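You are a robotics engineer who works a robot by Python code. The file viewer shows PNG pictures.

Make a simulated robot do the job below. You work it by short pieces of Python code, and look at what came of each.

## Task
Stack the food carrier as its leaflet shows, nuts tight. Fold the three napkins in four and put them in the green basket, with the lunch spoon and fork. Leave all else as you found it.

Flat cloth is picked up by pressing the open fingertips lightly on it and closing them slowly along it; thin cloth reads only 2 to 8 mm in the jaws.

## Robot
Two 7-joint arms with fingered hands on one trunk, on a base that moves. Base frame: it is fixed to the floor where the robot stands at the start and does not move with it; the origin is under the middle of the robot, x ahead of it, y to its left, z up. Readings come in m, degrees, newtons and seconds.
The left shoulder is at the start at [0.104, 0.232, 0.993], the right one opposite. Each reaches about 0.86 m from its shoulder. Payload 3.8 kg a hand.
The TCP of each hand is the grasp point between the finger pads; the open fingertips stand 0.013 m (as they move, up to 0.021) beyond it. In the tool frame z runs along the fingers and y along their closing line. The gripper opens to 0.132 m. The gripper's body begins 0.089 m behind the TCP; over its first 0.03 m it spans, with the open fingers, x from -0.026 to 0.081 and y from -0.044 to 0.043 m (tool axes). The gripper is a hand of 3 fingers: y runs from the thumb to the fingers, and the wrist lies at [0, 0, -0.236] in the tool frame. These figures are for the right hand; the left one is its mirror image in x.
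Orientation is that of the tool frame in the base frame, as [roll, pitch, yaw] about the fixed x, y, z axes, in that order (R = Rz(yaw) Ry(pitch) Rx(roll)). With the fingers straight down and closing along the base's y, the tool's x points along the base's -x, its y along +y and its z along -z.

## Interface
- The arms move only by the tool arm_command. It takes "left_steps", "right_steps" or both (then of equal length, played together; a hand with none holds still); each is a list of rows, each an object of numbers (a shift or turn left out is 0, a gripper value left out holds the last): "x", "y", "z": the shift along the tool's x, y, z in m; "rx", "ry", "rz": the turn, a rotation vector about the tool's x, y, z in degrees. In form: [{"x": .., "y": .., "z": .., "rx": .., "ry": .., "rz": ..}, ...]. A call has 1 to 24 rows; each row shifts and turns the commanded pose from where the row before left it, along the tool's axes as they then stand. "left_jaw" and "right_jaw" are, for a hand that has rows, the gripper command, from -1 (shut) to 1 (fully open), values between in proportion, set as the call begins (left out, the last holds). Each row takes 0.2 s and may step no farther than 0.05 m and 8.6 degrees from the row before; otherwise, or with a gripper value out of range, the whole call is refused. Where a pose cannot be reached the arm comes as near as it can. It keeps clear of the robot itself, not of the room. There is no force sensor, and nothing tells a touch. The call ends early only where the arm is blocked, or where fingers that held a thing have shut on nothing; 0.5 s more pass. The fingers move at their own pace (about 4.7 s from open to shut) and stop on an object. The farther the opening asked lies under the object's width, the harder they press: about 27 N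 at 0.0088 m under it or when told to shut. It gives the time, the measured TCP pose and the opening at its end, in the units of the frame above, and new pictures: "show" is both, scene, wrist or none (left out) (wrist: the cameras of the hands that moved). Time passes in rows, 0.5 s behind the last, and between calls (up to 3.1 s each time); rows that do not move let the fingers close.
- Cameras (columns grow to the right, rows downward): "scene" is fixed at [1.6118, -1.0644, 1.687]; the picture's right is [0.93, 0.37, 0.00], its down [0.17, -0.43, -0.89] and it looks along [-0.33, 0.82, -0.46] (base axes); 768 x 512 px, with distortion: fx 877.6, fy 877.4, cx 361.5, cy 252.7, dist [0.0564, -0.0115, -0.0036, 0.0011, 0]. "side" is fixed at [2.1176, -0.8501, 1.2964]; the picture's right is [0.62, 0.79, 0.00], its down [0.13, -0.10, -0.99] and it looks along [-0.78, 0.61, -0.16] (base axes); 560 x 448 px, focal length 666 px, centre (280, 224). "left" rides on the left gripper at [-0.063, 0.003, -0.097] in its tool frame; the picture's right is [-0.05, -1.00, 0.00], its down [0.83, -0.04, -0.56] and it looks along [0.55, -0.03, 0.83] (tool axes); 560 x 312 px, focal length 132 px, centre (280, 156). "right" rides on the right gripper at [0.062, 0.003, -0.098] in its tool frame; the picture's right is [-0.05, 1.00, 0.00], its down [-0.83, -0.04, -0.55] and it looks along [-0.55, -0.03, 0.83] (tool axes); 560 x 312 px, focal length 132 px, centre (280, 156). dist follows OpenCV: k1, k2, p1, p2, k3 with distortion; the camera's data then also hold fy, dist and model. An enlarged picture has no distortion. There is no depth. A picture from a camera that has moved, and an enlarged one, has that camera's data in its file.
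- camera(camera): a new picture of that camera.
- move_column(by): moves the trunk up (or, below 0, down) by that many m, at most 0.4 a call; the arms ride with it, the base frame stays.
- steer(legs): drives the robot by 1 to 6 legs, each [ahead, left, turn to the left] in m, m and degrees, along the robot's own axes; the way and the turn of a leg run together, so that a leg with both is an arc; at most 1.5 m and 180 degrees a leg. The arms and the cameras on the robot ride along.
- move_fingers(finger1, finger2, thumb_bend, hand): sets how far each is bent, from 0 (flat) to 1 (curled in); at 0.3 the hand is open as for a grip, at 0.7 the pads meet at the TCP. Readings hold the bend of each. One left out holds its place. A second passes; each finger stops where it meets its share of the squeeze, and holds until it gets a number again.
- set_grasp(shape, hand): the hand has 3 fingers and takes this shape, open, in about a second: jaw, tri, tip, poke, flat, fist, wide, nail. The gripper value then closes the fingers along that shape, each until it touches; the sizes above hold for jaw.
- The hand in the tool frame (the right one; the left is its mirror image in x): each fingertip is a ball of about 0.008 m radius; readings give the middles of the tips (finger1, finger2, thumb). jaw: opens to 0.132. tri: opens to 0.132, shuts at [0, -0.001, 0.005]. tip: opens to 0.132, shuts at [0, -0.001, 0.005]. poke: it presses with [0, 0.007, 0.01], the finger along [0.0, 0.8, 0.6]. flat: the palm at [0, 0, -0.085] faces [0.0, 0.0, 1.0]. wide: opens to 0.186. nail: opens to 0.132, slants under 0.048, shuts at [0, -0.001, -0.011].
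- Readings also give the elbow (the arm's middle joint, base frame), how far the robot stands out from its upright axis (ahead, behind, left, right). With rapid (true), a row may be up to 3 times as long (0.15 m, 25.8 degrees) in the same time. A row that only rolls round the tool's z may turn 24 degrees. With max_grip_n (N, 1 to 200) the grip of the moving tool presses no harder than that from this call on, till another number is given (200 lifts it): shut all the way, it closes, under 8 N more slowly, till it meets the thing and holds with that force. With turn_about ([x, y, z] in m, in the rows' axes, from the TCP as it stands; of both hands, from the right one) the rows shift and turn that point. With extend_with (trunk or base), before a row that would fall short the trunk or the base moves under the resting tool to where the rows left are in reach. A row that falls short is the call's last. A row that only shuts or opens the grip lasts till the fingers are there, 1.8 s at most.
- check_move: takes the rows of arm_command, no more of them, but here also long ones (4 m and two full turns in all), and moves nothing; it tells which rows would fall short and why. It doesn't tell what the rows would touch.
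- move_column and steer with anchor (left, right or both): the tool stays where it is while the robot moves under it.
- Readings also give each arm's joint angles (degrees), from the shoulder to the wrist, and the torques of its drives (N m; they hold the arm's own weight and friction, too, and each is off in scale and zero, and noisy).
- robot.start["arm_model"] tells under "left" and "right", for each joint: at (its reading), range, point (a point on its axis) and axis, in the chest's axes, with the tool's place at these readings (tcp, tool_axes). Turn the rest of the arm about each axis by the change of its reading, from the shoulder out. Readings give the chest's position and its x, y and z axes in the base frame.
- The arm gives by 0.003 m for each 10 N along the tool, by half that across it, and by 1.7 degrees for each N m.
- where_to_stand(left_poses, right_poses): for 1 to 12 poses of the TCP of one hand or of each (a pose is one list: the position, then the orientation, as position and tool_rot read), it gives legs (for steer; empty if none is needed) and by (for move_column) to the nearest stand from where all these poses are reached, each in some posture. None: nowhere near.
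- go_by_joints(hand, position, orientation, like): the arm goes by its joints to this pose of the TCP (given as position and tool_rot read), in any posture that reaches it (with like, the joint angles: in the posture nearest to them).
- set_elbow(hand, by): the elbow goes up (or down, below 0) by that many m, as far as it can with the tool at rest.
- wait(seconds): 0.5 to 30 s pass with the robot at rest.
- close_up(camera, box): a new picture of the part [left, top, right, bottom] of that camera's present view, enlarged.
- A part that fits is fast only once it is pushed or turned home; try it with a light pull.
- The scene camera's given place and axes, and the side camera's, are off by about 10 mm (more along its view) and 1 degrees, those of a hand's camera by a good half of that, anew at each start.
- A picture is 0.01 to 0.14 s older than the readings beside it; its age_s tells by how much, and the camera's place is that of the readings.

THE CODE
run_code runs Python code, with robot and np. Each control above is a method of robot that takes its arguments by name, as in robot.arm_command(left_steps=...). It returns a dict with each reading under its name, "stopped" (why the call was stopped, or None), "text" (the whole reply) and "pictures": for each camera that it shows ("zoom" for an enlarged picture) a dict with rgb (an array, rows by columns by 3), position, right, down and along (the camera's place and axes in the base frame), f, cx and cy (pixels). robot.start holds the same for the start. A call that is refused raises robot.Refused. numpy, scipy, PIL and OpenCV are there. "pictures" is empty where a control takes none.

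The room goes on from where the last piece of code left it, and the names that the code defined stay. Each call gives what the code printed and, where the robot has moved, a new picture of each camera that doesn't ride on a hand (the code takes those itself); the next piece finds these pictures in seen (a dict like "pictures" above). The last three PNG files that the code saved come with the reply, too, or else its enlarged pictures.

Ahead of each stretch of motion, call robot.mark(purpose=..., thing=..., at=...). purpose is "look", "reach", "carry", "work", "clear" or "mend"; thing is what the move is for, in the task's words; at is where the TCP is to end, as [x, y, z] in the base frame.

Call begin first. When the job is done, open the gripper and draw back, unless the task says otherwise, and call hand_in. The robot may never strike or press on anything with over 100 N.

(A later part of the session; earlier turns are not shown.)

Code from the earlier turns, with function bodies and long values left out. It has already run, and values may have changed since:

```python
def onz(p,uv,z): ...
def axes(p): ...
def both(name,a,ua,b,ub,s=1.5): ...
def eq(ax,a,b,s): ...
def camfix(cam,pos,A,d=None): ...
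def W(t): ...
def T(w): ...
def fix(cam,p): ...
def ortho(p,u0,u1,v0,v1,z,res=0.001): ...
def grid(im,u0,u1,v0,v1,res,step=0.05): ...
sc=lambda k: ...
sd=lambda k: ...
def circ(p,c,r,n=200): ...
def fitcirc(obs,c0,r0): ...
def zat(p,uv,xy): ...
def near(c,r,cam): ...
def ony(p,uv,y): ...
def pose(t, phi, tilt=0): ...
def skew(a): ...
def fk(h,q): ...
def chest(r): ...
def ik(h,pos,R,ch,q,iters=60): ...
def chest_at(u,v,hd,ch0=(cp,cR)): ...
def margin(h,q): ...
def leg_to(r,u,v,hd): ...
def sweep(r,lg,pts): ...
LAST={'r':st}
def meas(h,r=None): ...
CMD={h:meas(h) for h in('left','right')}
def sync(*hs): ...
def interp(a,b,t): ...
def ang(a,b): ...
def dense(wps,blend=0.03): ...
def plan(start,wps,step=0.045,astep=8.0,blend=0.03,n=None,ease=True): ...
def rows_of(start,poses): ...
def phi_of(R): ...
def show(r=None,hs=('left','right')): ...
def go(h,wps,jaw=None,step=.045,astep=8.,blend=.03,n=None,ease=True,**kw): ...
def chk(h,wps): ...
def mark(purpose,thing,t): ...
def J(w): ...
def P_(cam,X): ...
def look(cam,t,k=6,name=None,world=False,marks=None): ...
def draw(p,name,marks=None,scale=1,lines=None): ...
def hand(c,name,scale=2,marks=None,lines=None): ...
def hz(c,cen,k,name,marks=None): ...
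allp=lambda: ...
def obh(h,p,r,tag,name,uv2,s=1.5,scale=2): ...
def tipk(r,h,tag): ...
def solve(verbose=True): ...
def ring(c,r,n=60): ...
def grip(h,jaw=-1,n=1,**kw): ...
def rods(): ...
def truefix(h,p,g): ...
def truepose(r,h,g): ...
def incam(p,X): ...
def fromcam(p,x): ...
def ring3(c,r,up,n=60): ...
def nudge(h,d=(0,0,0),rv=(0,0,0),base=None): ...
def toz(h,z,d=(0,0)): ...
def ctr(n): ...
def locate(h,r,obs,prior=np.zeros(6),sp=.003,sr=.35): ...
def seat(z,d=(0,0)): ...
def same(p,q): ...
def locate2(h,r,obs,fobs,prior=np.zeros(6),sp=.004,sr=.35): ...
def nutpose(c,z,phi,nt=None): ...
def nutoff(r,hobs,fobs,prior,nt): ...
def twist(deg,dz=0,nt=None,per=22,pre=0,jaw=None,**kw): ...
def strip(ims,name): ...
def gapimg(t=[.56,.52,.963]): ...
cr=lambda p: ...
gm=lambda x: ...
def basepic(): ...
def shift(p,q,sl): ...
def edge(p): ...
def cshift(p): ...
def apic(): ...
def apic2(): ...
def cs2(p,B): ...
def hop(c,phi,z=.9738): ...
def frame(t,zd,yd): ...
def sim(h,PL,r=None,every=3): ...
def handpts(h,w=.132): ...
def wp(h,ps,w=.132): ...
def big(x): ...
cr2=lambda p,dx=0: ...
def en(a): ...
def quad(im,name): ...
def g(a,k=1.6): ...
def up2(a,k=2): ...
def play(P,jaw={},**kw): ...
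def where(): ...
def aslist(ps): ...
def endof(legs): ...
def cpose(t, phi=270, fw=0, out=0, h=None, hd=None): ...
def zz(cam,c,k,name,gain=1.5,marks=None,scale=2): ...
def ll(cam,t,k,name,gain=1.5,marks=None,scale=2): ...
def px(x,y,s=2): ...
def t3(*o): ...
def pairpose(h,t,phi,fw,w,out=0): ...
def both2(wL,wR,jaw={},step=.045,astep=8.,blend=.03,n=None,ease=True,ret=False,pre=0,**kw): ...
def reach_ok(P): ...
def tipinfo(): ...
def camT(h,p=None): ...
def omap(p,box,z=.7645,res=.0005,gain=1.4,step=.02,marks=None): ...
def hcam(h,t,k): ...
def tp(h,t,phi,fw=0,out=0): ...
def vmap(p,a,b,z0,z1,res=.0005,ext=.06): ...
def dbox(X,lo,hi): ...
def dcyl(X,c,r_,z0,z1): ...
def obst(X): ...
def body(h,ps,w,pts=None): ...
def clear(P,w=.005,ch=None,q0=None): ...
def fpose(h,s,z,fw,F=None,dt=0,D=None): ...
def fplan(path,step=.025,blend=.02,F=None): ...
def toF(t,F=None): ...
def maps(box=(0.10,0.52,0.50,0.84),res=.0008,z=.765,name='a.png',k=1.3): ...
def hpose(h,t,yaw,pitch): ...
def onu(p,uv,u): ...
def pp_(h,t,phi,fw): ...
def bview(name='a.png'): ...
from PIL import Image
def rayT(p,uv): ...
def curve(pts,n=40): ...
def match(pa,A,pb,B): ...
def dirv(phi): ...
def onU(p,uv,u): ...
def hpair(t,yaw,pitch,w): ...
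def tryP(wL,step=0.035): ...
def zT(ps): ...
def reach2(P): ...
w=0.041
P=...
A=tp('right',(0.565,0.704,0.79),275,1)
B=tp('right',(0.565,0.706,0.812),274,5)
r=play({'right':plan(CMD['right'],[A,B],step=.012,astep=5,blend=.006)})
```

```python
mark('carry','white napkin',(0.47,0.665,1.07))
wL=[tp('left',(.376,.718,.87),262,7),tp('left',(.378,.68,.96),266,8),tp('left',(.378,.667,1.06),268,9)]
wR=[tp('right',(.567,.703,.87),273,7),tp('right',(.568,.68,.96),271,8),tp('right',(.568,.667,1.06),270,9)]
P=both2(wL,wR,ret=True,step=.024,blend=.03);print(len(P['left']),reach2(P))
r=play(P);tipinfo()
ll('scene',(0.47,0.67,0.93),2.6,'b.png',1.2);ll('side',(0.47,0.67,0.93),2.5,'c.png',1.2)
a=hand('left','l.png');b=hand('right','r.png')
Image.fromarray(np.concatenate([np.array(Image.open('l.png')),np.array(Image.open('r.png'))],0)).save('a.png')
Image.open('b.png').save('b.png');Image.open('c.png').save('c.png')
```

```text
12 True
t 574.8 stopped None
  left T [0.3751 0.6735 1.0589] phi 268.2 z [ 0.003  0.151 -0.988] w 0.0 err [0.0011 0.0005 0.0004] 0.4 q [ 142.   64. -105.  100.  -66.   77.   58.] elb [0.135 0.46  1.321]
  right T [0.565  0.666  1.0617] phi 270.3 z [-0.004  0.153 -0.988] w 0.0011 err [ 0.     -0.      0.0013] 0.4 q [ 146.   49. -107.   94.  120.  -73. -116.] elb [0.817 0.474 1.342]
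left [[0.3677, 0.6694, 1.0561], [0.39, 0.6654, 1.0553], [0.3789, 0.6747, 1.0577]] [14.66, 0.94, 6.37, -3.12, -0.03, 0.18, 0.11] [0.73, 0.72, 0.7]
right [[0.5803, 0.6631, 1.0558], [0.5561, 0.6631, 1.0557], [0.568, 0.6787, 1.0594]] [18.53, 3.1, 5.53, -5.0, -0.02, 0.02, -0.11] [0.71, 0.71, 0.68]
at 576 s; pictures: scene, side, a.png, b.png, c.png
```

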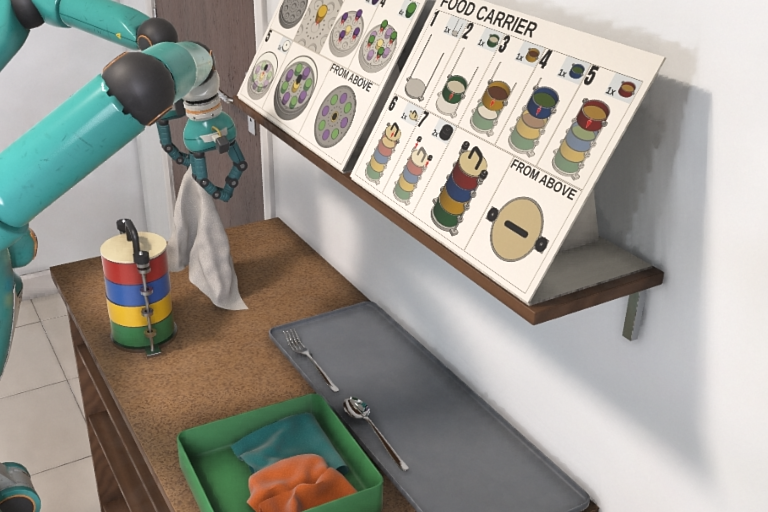

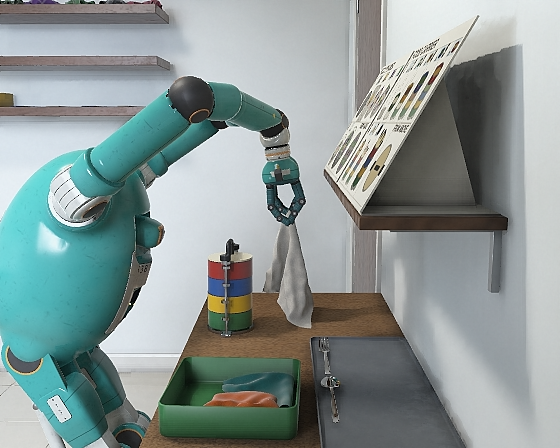

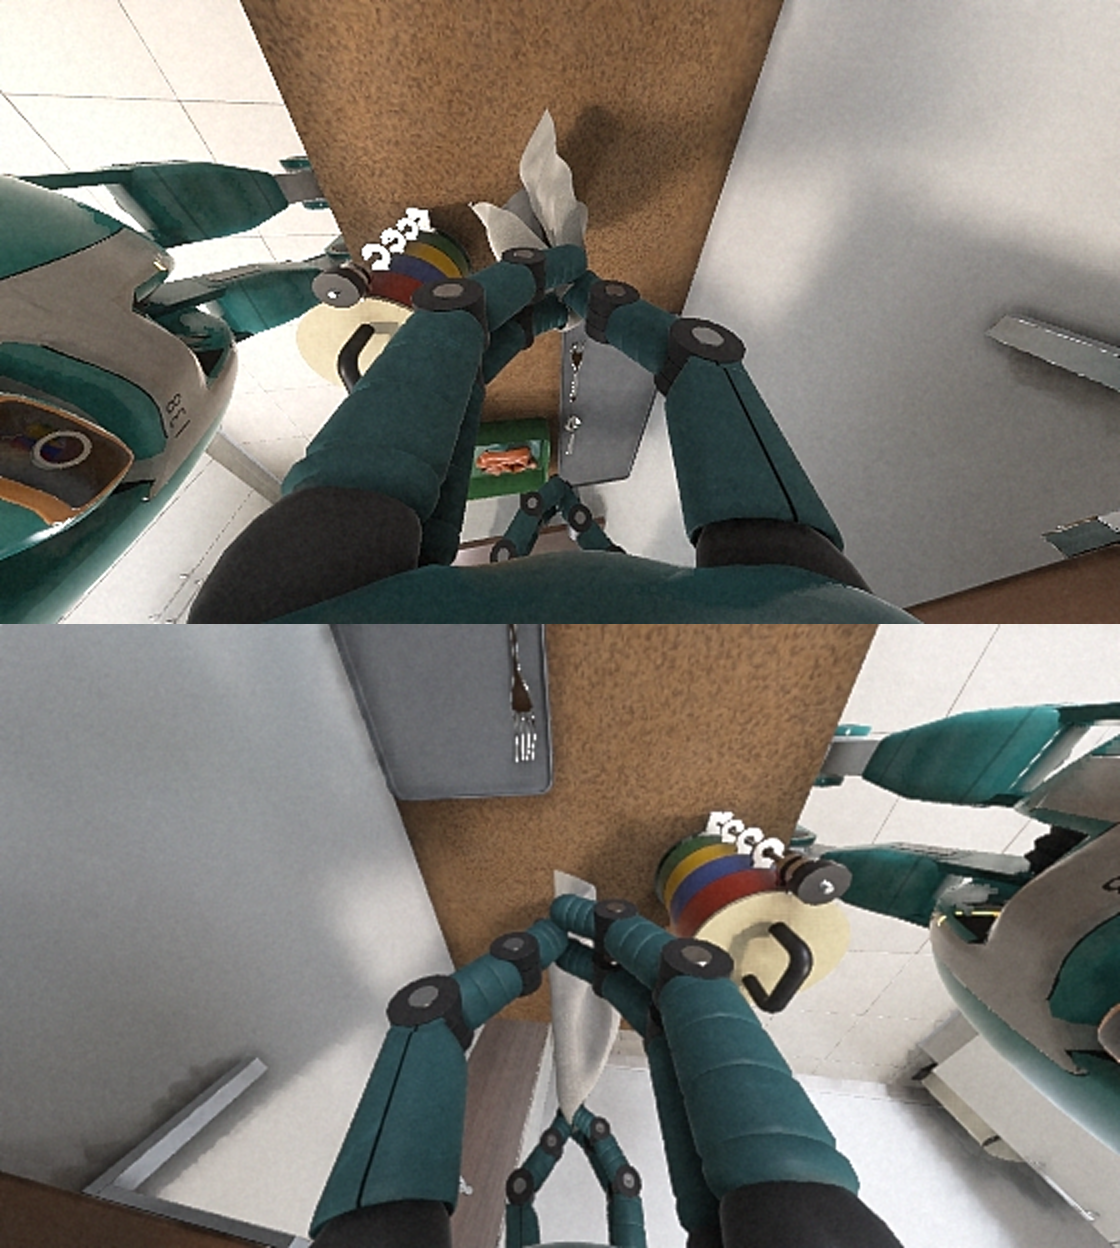

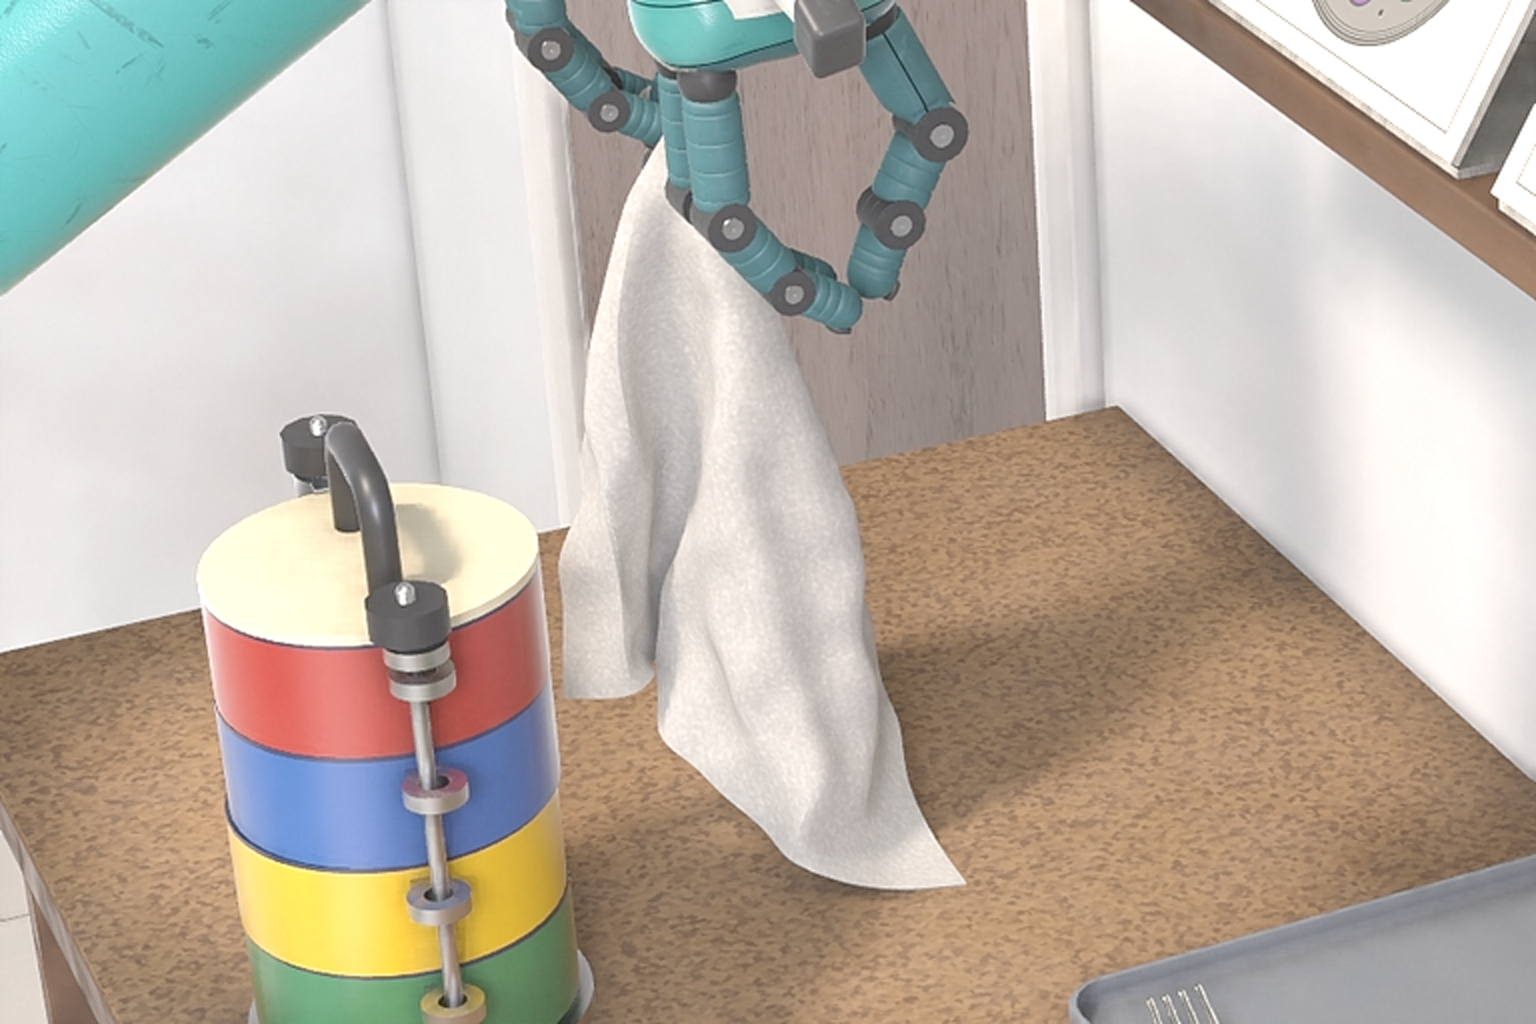

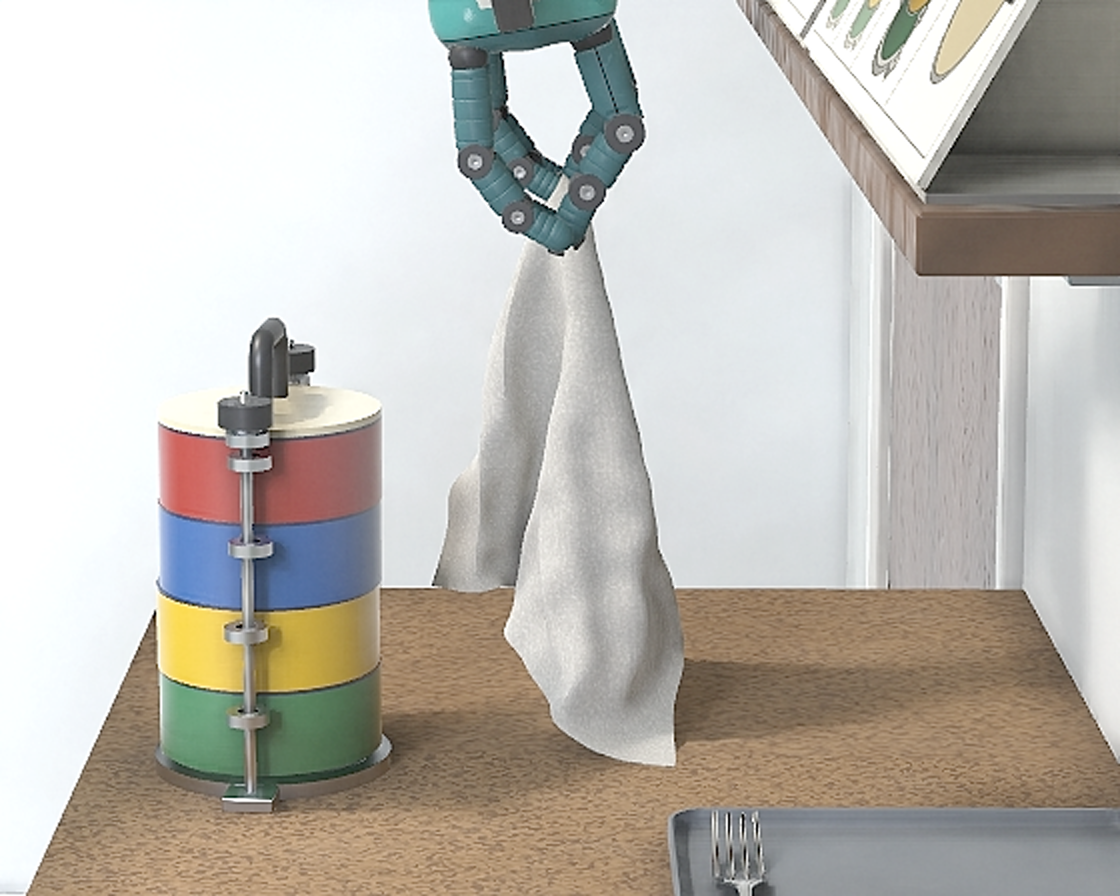

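```python
ps=ll('scene',(0.39,0.64,0.87),5,'b.png',1.1);pd=ll('side',(0.39,0.64,0.87),5,'c.png',1.1);pl=ll('left',(0.36,0.65,0.85),3,'a.png',1.3)
print([ (j['range']) for j in robot.start['arm_model']['right']['joints']] if 'joints' in robot.start['arm_model']['right'] else robot.start['arm_model']['right'])
```

```text
{'at': [131.74, 86.08, -67.33, 129.54, 117.25, -97.52, -14.28], 'range': [[-66.0, 170.0], [-23.0, 147.0], [-147.0, 147.0], [2.0, 144.0], [-164.0, 164.0], [-115.0, 115.0], [-172.0, 172.0]], 'point': [[0.02, -0.1739, 0.0], [0.0352, -0.2329, 0.0325], [0.0612, -0.3122, 0.0813], [0.1333, -0.4805, 0.2166], [0.1587, -0.3967, 0.2643], [0.1843, -0.2017, 0.3123], [0.2148, -0.202, 0.2666]], 'axis': [[0.0, -0.9553, 0.2955], [0.6658, -0.2205, -0.7128], [0.2687, -0.8204, 0.5047], [-0.8826, 0.0002, 0.4701], [0.1264, 0.9633, 0.237], [0.8067, -0.2389, 0.5405], [0.5558, -0.0043, -0.8313]], 'slides': [False, False, False, False, False, False, False], 'tcp': [0.3156, -0.2028, 0.1158], 'tool_axes': [[-0.8313, -0.008, -0.5557], [-0.0043, 1.0, -0.008], [0.5558, -0.0043, -0.8313]]}
at 577 s; pictures: b.png, c.png, a.png
```

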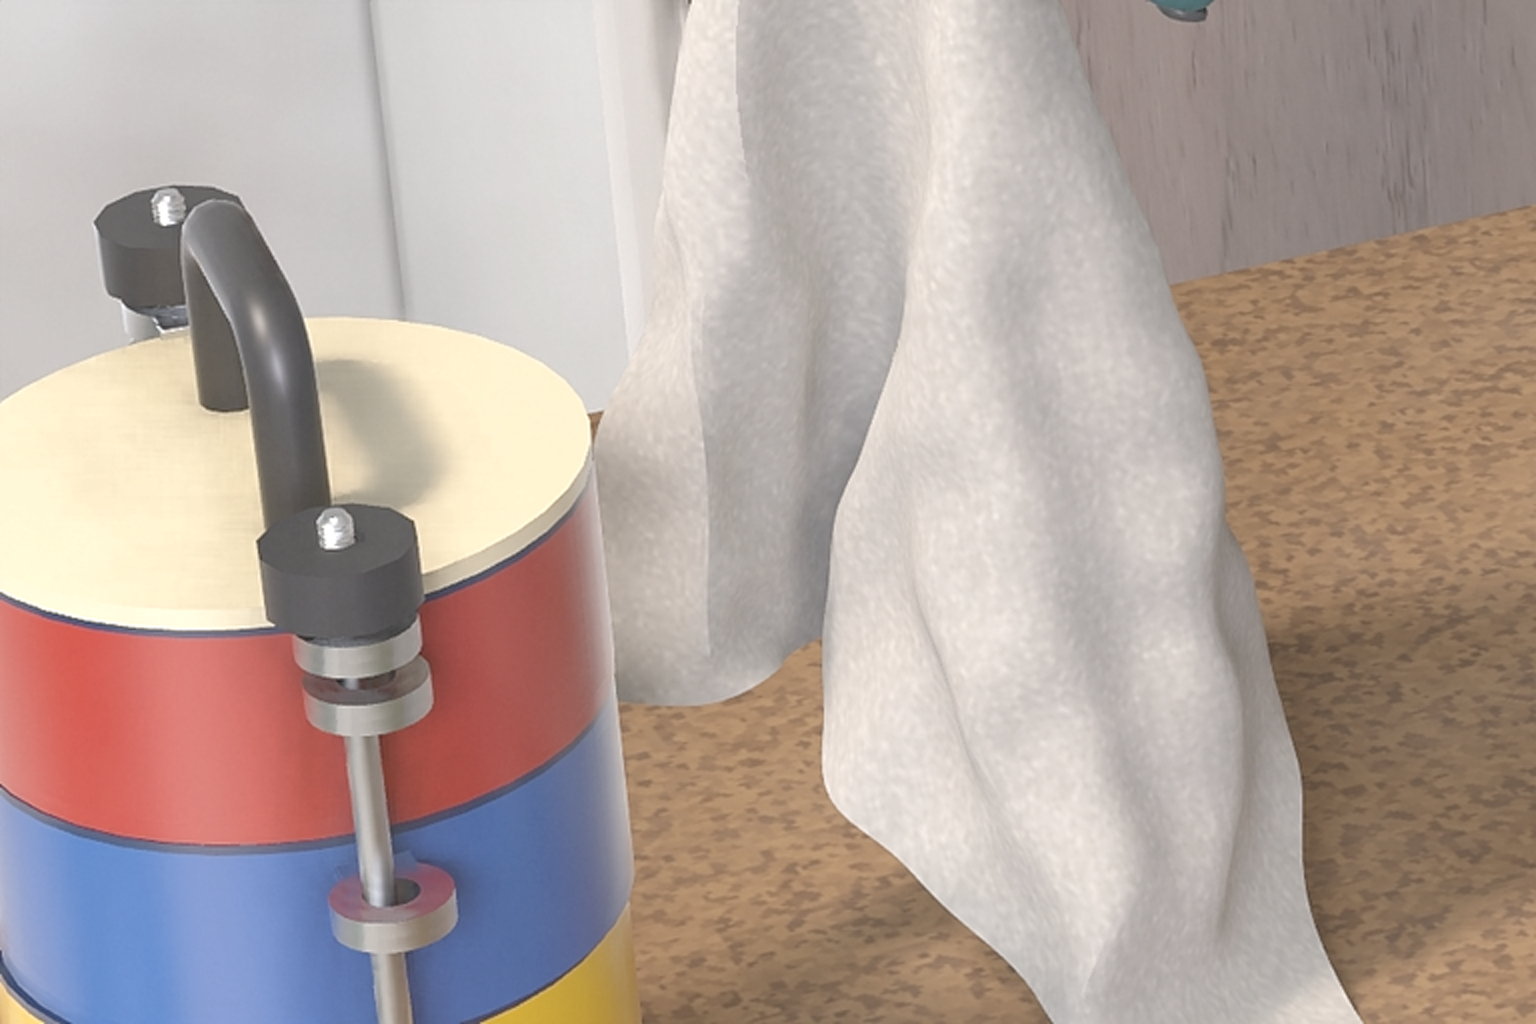

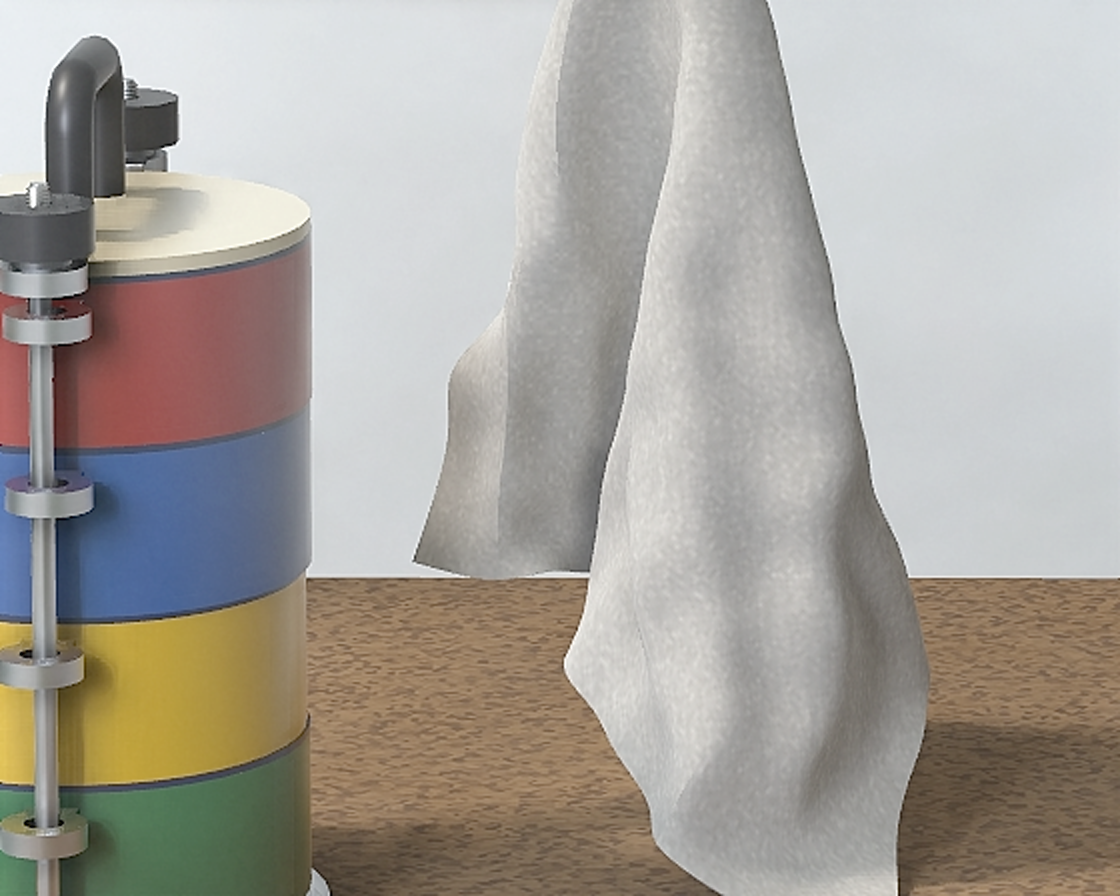

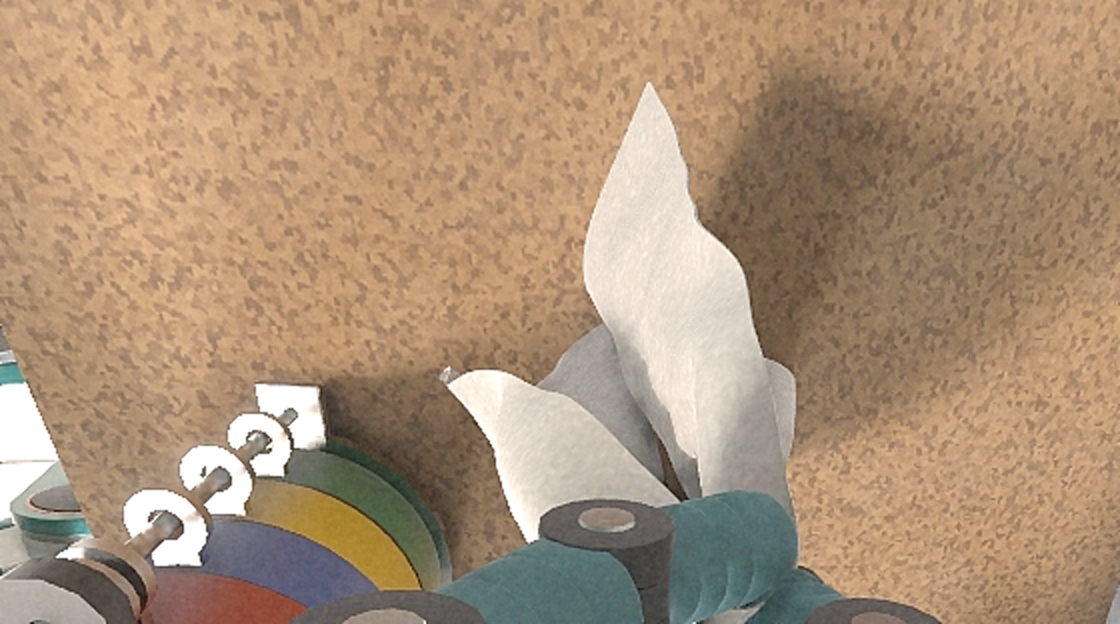

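```python
c=t3((pd,px(413,562)),(pl,px(445,375)))
match(pd,[(450,372),(503,315),(517,200),(545,50)],pl,[(445,378),(470,373),(500,371),(520,378),(545,390),(600,420),(660,480)])
match(pd,[(450,372),(503,315),(517,200),(545,50)],pl,[(445,378),(470,410),(495,455),(505,495),(530,535)])
match(pd,[(450,372),(503,315),(517,200),(545,50),(498,578),(560,572),(566,665),(655,845)],ps,[(690,0),(665,200),(650,335),(600,425),(595,500),(615,700),(700,705),(770,678),(820,640)])
print(T(onz(pl,px(648,83),.83)))
ps=ll('scene',(0.39,0.64,0.87),3.5,'b.png',1.1);pd=ll('side',(0.39,0.64,0.87),3.5,'c.png',1.1);pl=ll('left',(0.36,0.65,0.85),3,'a.png',1.3)
```

```text
[0.3833 0.6024 0.8354] [0.0033, 0.0033]
(450, 372) [([0.3731, 0.6092, 0.8874], -0.0047, [445, 378])]
(503, 315) [([0.3683, 0.6238, 0.9026], 0.0002, [470, 373])]
(517, 200) [([0.3617, 0.6275, 0.9338], 0.0, [469, 373])]
(545, 50) [([0.3529, 0.6352, 0.9745], 0.0, [480, 372])]
(450, 372) [([0.3731, 0.6092, 0.8874], -0.0047, [445, 378])]
(503, 315) [([0.3823, 0.6242, 0.9057], 0.0, [478, 424])]
(517, 200) [([0.3732, 0.6278, 0.9361], 0.0001, [476, 421])]
(545, 50) [([0.368, 0.6355, 0.9773], 0.0, [491, 448])]
(450, 372) [([0.3825, 0.6095, 0.8896], -0.0003, [598, 441])]
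(503, 315) [([0.3717, 0.6239, 0.9033], -0.0003, [645, 344])]
(517, 200) [([0.3813, 0.6281, 0.9378], -0.0001, [664, 203])]
(545, 50) [([0.3845, 0.6359, 0.9802], -0.0002, [689, 5])]
(498, 578) [([0.3323, 0.6212, 0.818], -0.0002, [609, 640]), ([0.3979, 0.6231, 0.8353], 0.0001, [712, 700])]
(560, 572) [([0.2712, 0.6377, 0.8038], -0.0006, [601, 560]), ([0.3917, 0.64, 0.8354], 0.0002, [782, 668])]
(566, 665) [([0.2655, 0.6393, 0.774], -0.0003, [612, 670]), ([0.3036, 0.64, 0.7846], 0.0001, [666, 703])]
(655, 845) [([0.1336, 0.6651, 0.6787], -0.0177, [615, 700])]
[0.295  0.6837 0.83  ]
at 577 s; pictures: b.png, c.png, a.png
```

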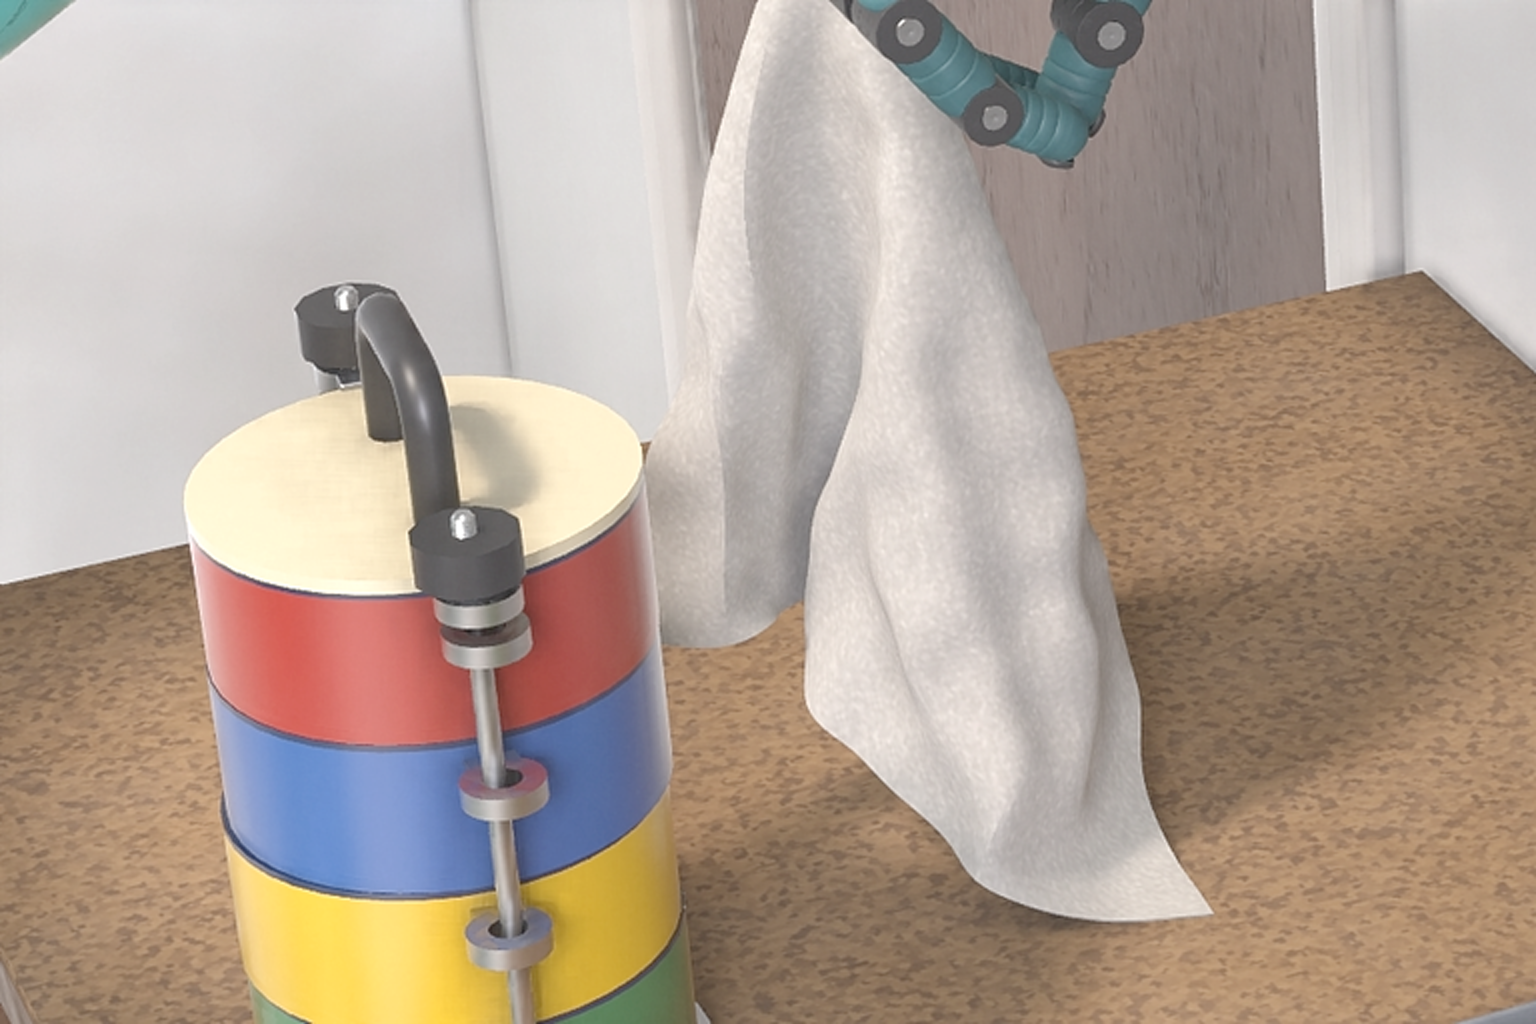

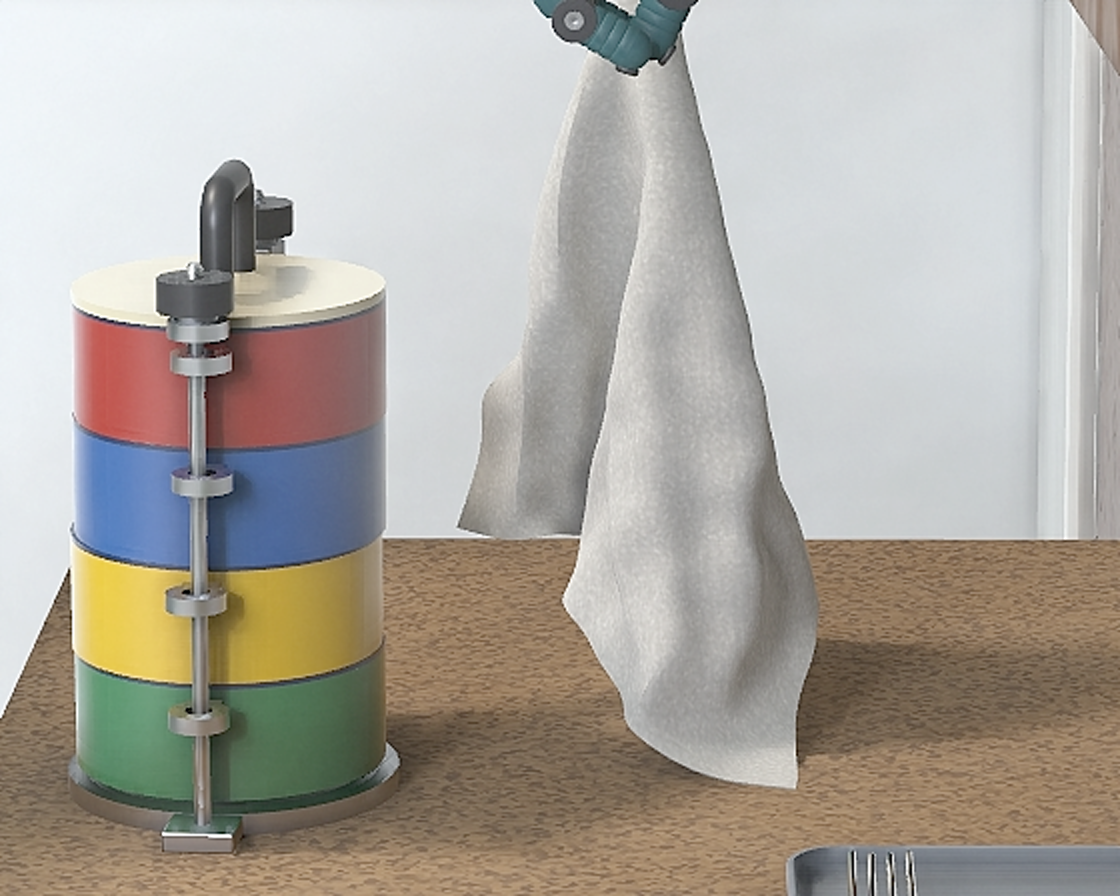

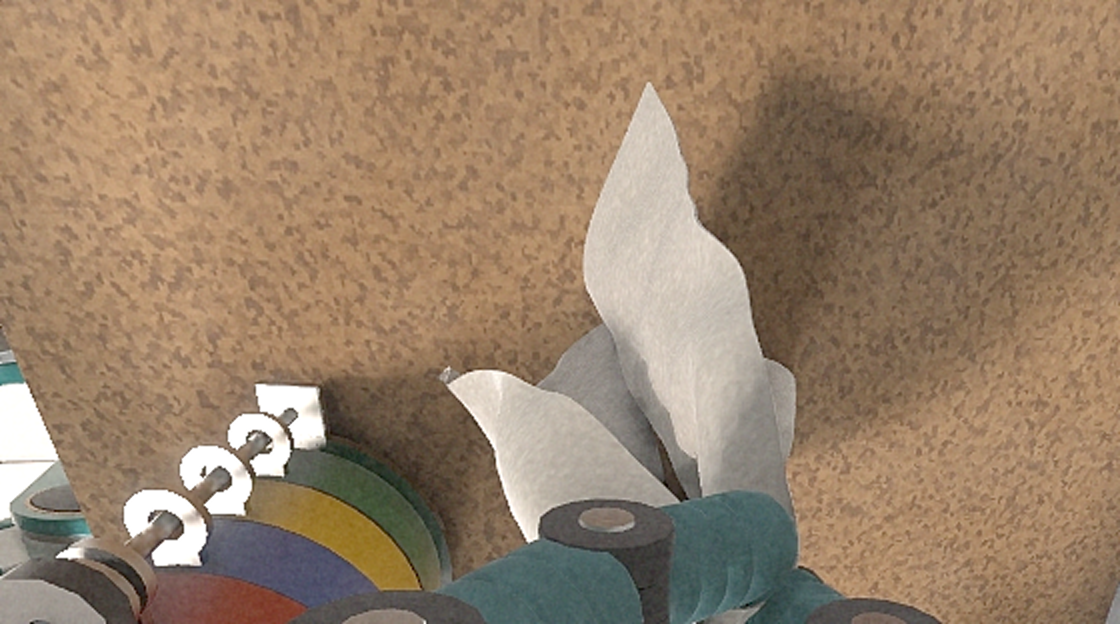

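```python
wL=[tp('left',(.385,.672,1.10),300,5),tp('left',(.39,.678,1.125),350,0)]
wR=[tp('right',(.61,.672,1.065),270,3,-30)]
P=both2(wL,wR,ret=True,step=.03,astep=6,blend=.02);print(len(P['left']),reach2(P));clear(P,{'left':.005,'right':.05})
G=plan(wR[-1],[tp('right',(.55,.68,.96),270,0,-72),tp('right',(.44,.678,.925),270,0,-75)],step=.04)
print(len(G));clear({'right':P['right']+G},.05);print(reach_ok({'right':P['right']+G}))
```

```text
15 True
left {'shelf': (0.053, 14, 21)} ik 0.0002 q [142, 54, -114, 80, -65, 77, 60] [150, 63, -105, 100, -48, 87, 125]
right {'shelf': (0.052, 14, 19)} ik 0.0001 q [132, 50, -107, 94, 120, -73, -136] [146, 70, -98, 98, 134, -61, -115]
hands 0.118
9
right {'carrier': (0.037, 23, 4), 'shelf': (0.051, 15, 19)} ik 0.0002 q [80, 48, -107, 90, 120, -73, -170] [146, 73, -65, 100, 157, -32, -115]
True
at 577 s; pictures: scene, side
```

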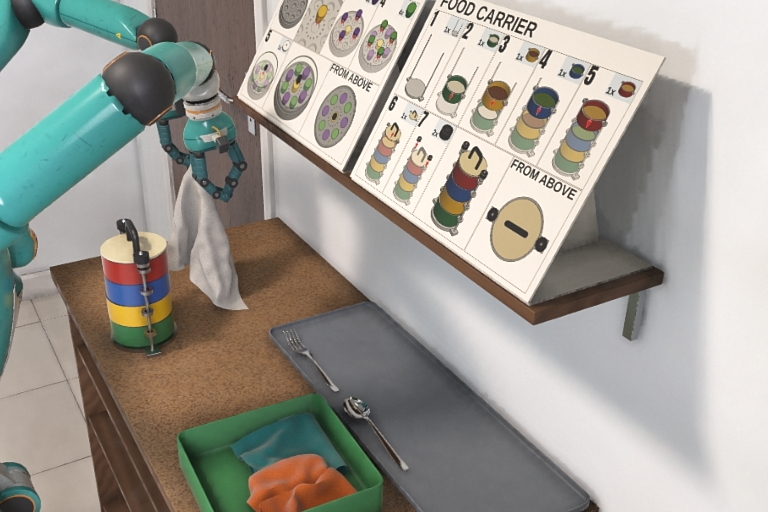

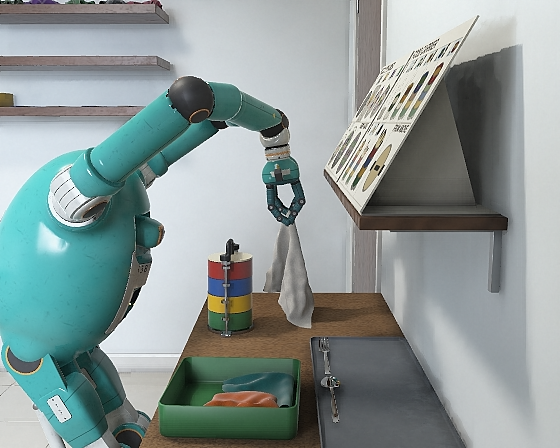

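```python
for u,phi,out in [(.44,270,-75),(.44,260,-75),(.48,260,-75),(.48,255,-70),(.48,260,-62),(.44,270,-60)]:
    G=plan(wR[-1],[tp('right',(u+.11,.67,.96),phi,0,out+5),tp('right',(u,.678,.925),phi,0,out)],step=.04)
    print(u,phi,out);clear({'right':P['right']+G},.05)
```

```text
0.44 270 -75
right {'carrier': (0.036, 22, 10), 'shelf': (0.052, 14, 19)} ik 0.0001 q [80, 48, -107, 90, 120, -73, -170] [146, 73, -67, 102, 157, -32, -115]
0.44 260 -75
right {'carrier': (0.029, 22, 4), 'shelf': (0.052, 14, 19)} ik 0.0002 q [84, 50, -107, 94, 120, -73, -170] [146, 75, -76, 108, 156, -13, -115]
0.48 260 -75
right {'carrier': (0.033, 23, 10), 'shelf': (0.052, 14, 19)} ik 0.0002 q [79, 50, -107, 94, 120, -73, -170] [146, 78, -70, 107, 156, -18, -115]
0.48 255 -70
right {'carrier': (0.029, 23, 4), 'shelf': (0.052, 14, 19)} ik 0.0002 q [90, 50, -107, 94, 120, -73, -162] [146, 79, -82, 112, 152, -7, -115]
0.48 260 -62
right {'carrier': (0.033, 22, 10), 'shelf': (0.052, 14, 19)} ik 0.0001 q [100, 50, -107, 94, 120, -73, -154] [146, 76, -90, 108, 146, -15, -115]
0.44 270 -60
right {'carrier': (0.036, 20, 10), 'shelf': (0.052, 14, 19)} ik 0.0001 q [101, 50, -107, 93, 120, -73, -158] [146, 71, -88, 101, 147, -28, -115]
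at 577 s; pictures: none, as the robot has not moved
```

```python
mark('mend','white napkin',(0.40,0.678,1.125))
wL=[tp('left',(.388,.672,1.105),295,5),tp('left',(.40,.678,1.125),356,0)]
wR=[tp('right',(.625,.672,1.065),266,3,-32)]
P=both2(wL,wR,ret=True,step=.03,astep=6.5,blend=.02);print(len(P['left']),reach2(P))
r=play(P,{'right':J(.06)});tipinfo()
```

```text
15 True
t 580.7 stopped None
  left T [0.3969 0.6851 1.124 ] phi 356.4 z [-0.002 -0.003 -1.   ] w 0.0 err [0.0009 0.0011 0.0005] 0.5 q [ 151.   52. -116.   79.  -46.   86.  132.] elb [0.201 0.46  1.361]
  right T [0.6223 0.6713 1.0667] phi 265.9 z [-0.523  0.08  -0.848] w 0.0597 err [0.0003 0.0003 0.0013] 0.2 q [ 131.   74.  -98.  100.  133.  -59. -134.] elb [0.953 0.437 1.278]
left [[0.3993, 0.6678, 1.121], [0.4024, 0.6906, 1.1212], [0.3942, 0.6792, 1.1217]] [15.2, 1.59, 5.68, -3.96, 0.08, 0.23, 0.14] [0.73, 0.73, 0.7]
right [[0.6299, 0.6341, 1.0537], [0.6103, 0.6353, 1.0665], [0.6264, 0.7114, 1.0646]] [17.07, 0.77, 7.02, -2.77, 0.17, 0.4, -0.06] [0.52, 0.52, 0.52]
at 581 s; pictures: scene, side
```

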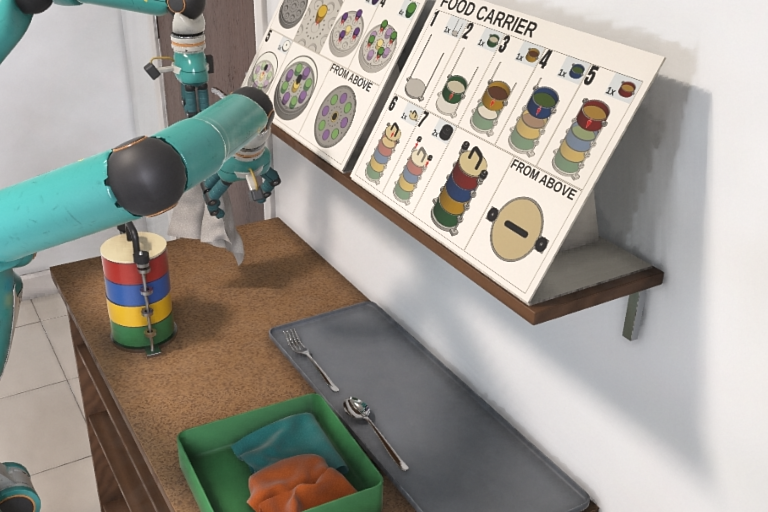

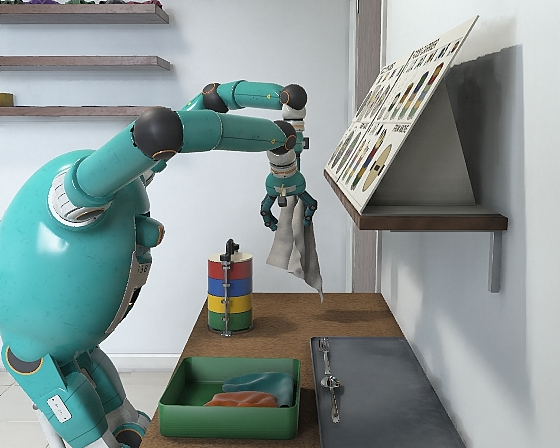

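```python
ps=ll('scene',(0.42,0.67,0.95),3.2,'b.png',1.1);pd=ll('side',(0.42,0.67,0.95),3.2,'c.png',1.1)
pl=ll('left',(0.42,0.67,0.9),2,'l.png',1.3);pr=ll('right',(0.42,0.67,0.95),2,'r.png',1.3)
Image.fromarray(np.concatenate([np.array(Image.open('l.png')),np.array(Image.open('r.png'))],0)).save('a.png')
Image.open('b.png').save('b.png');Image.open('c.png').save('c.png')
```

```text
at 583 s; pictures: a.png, b.png, c.png
```

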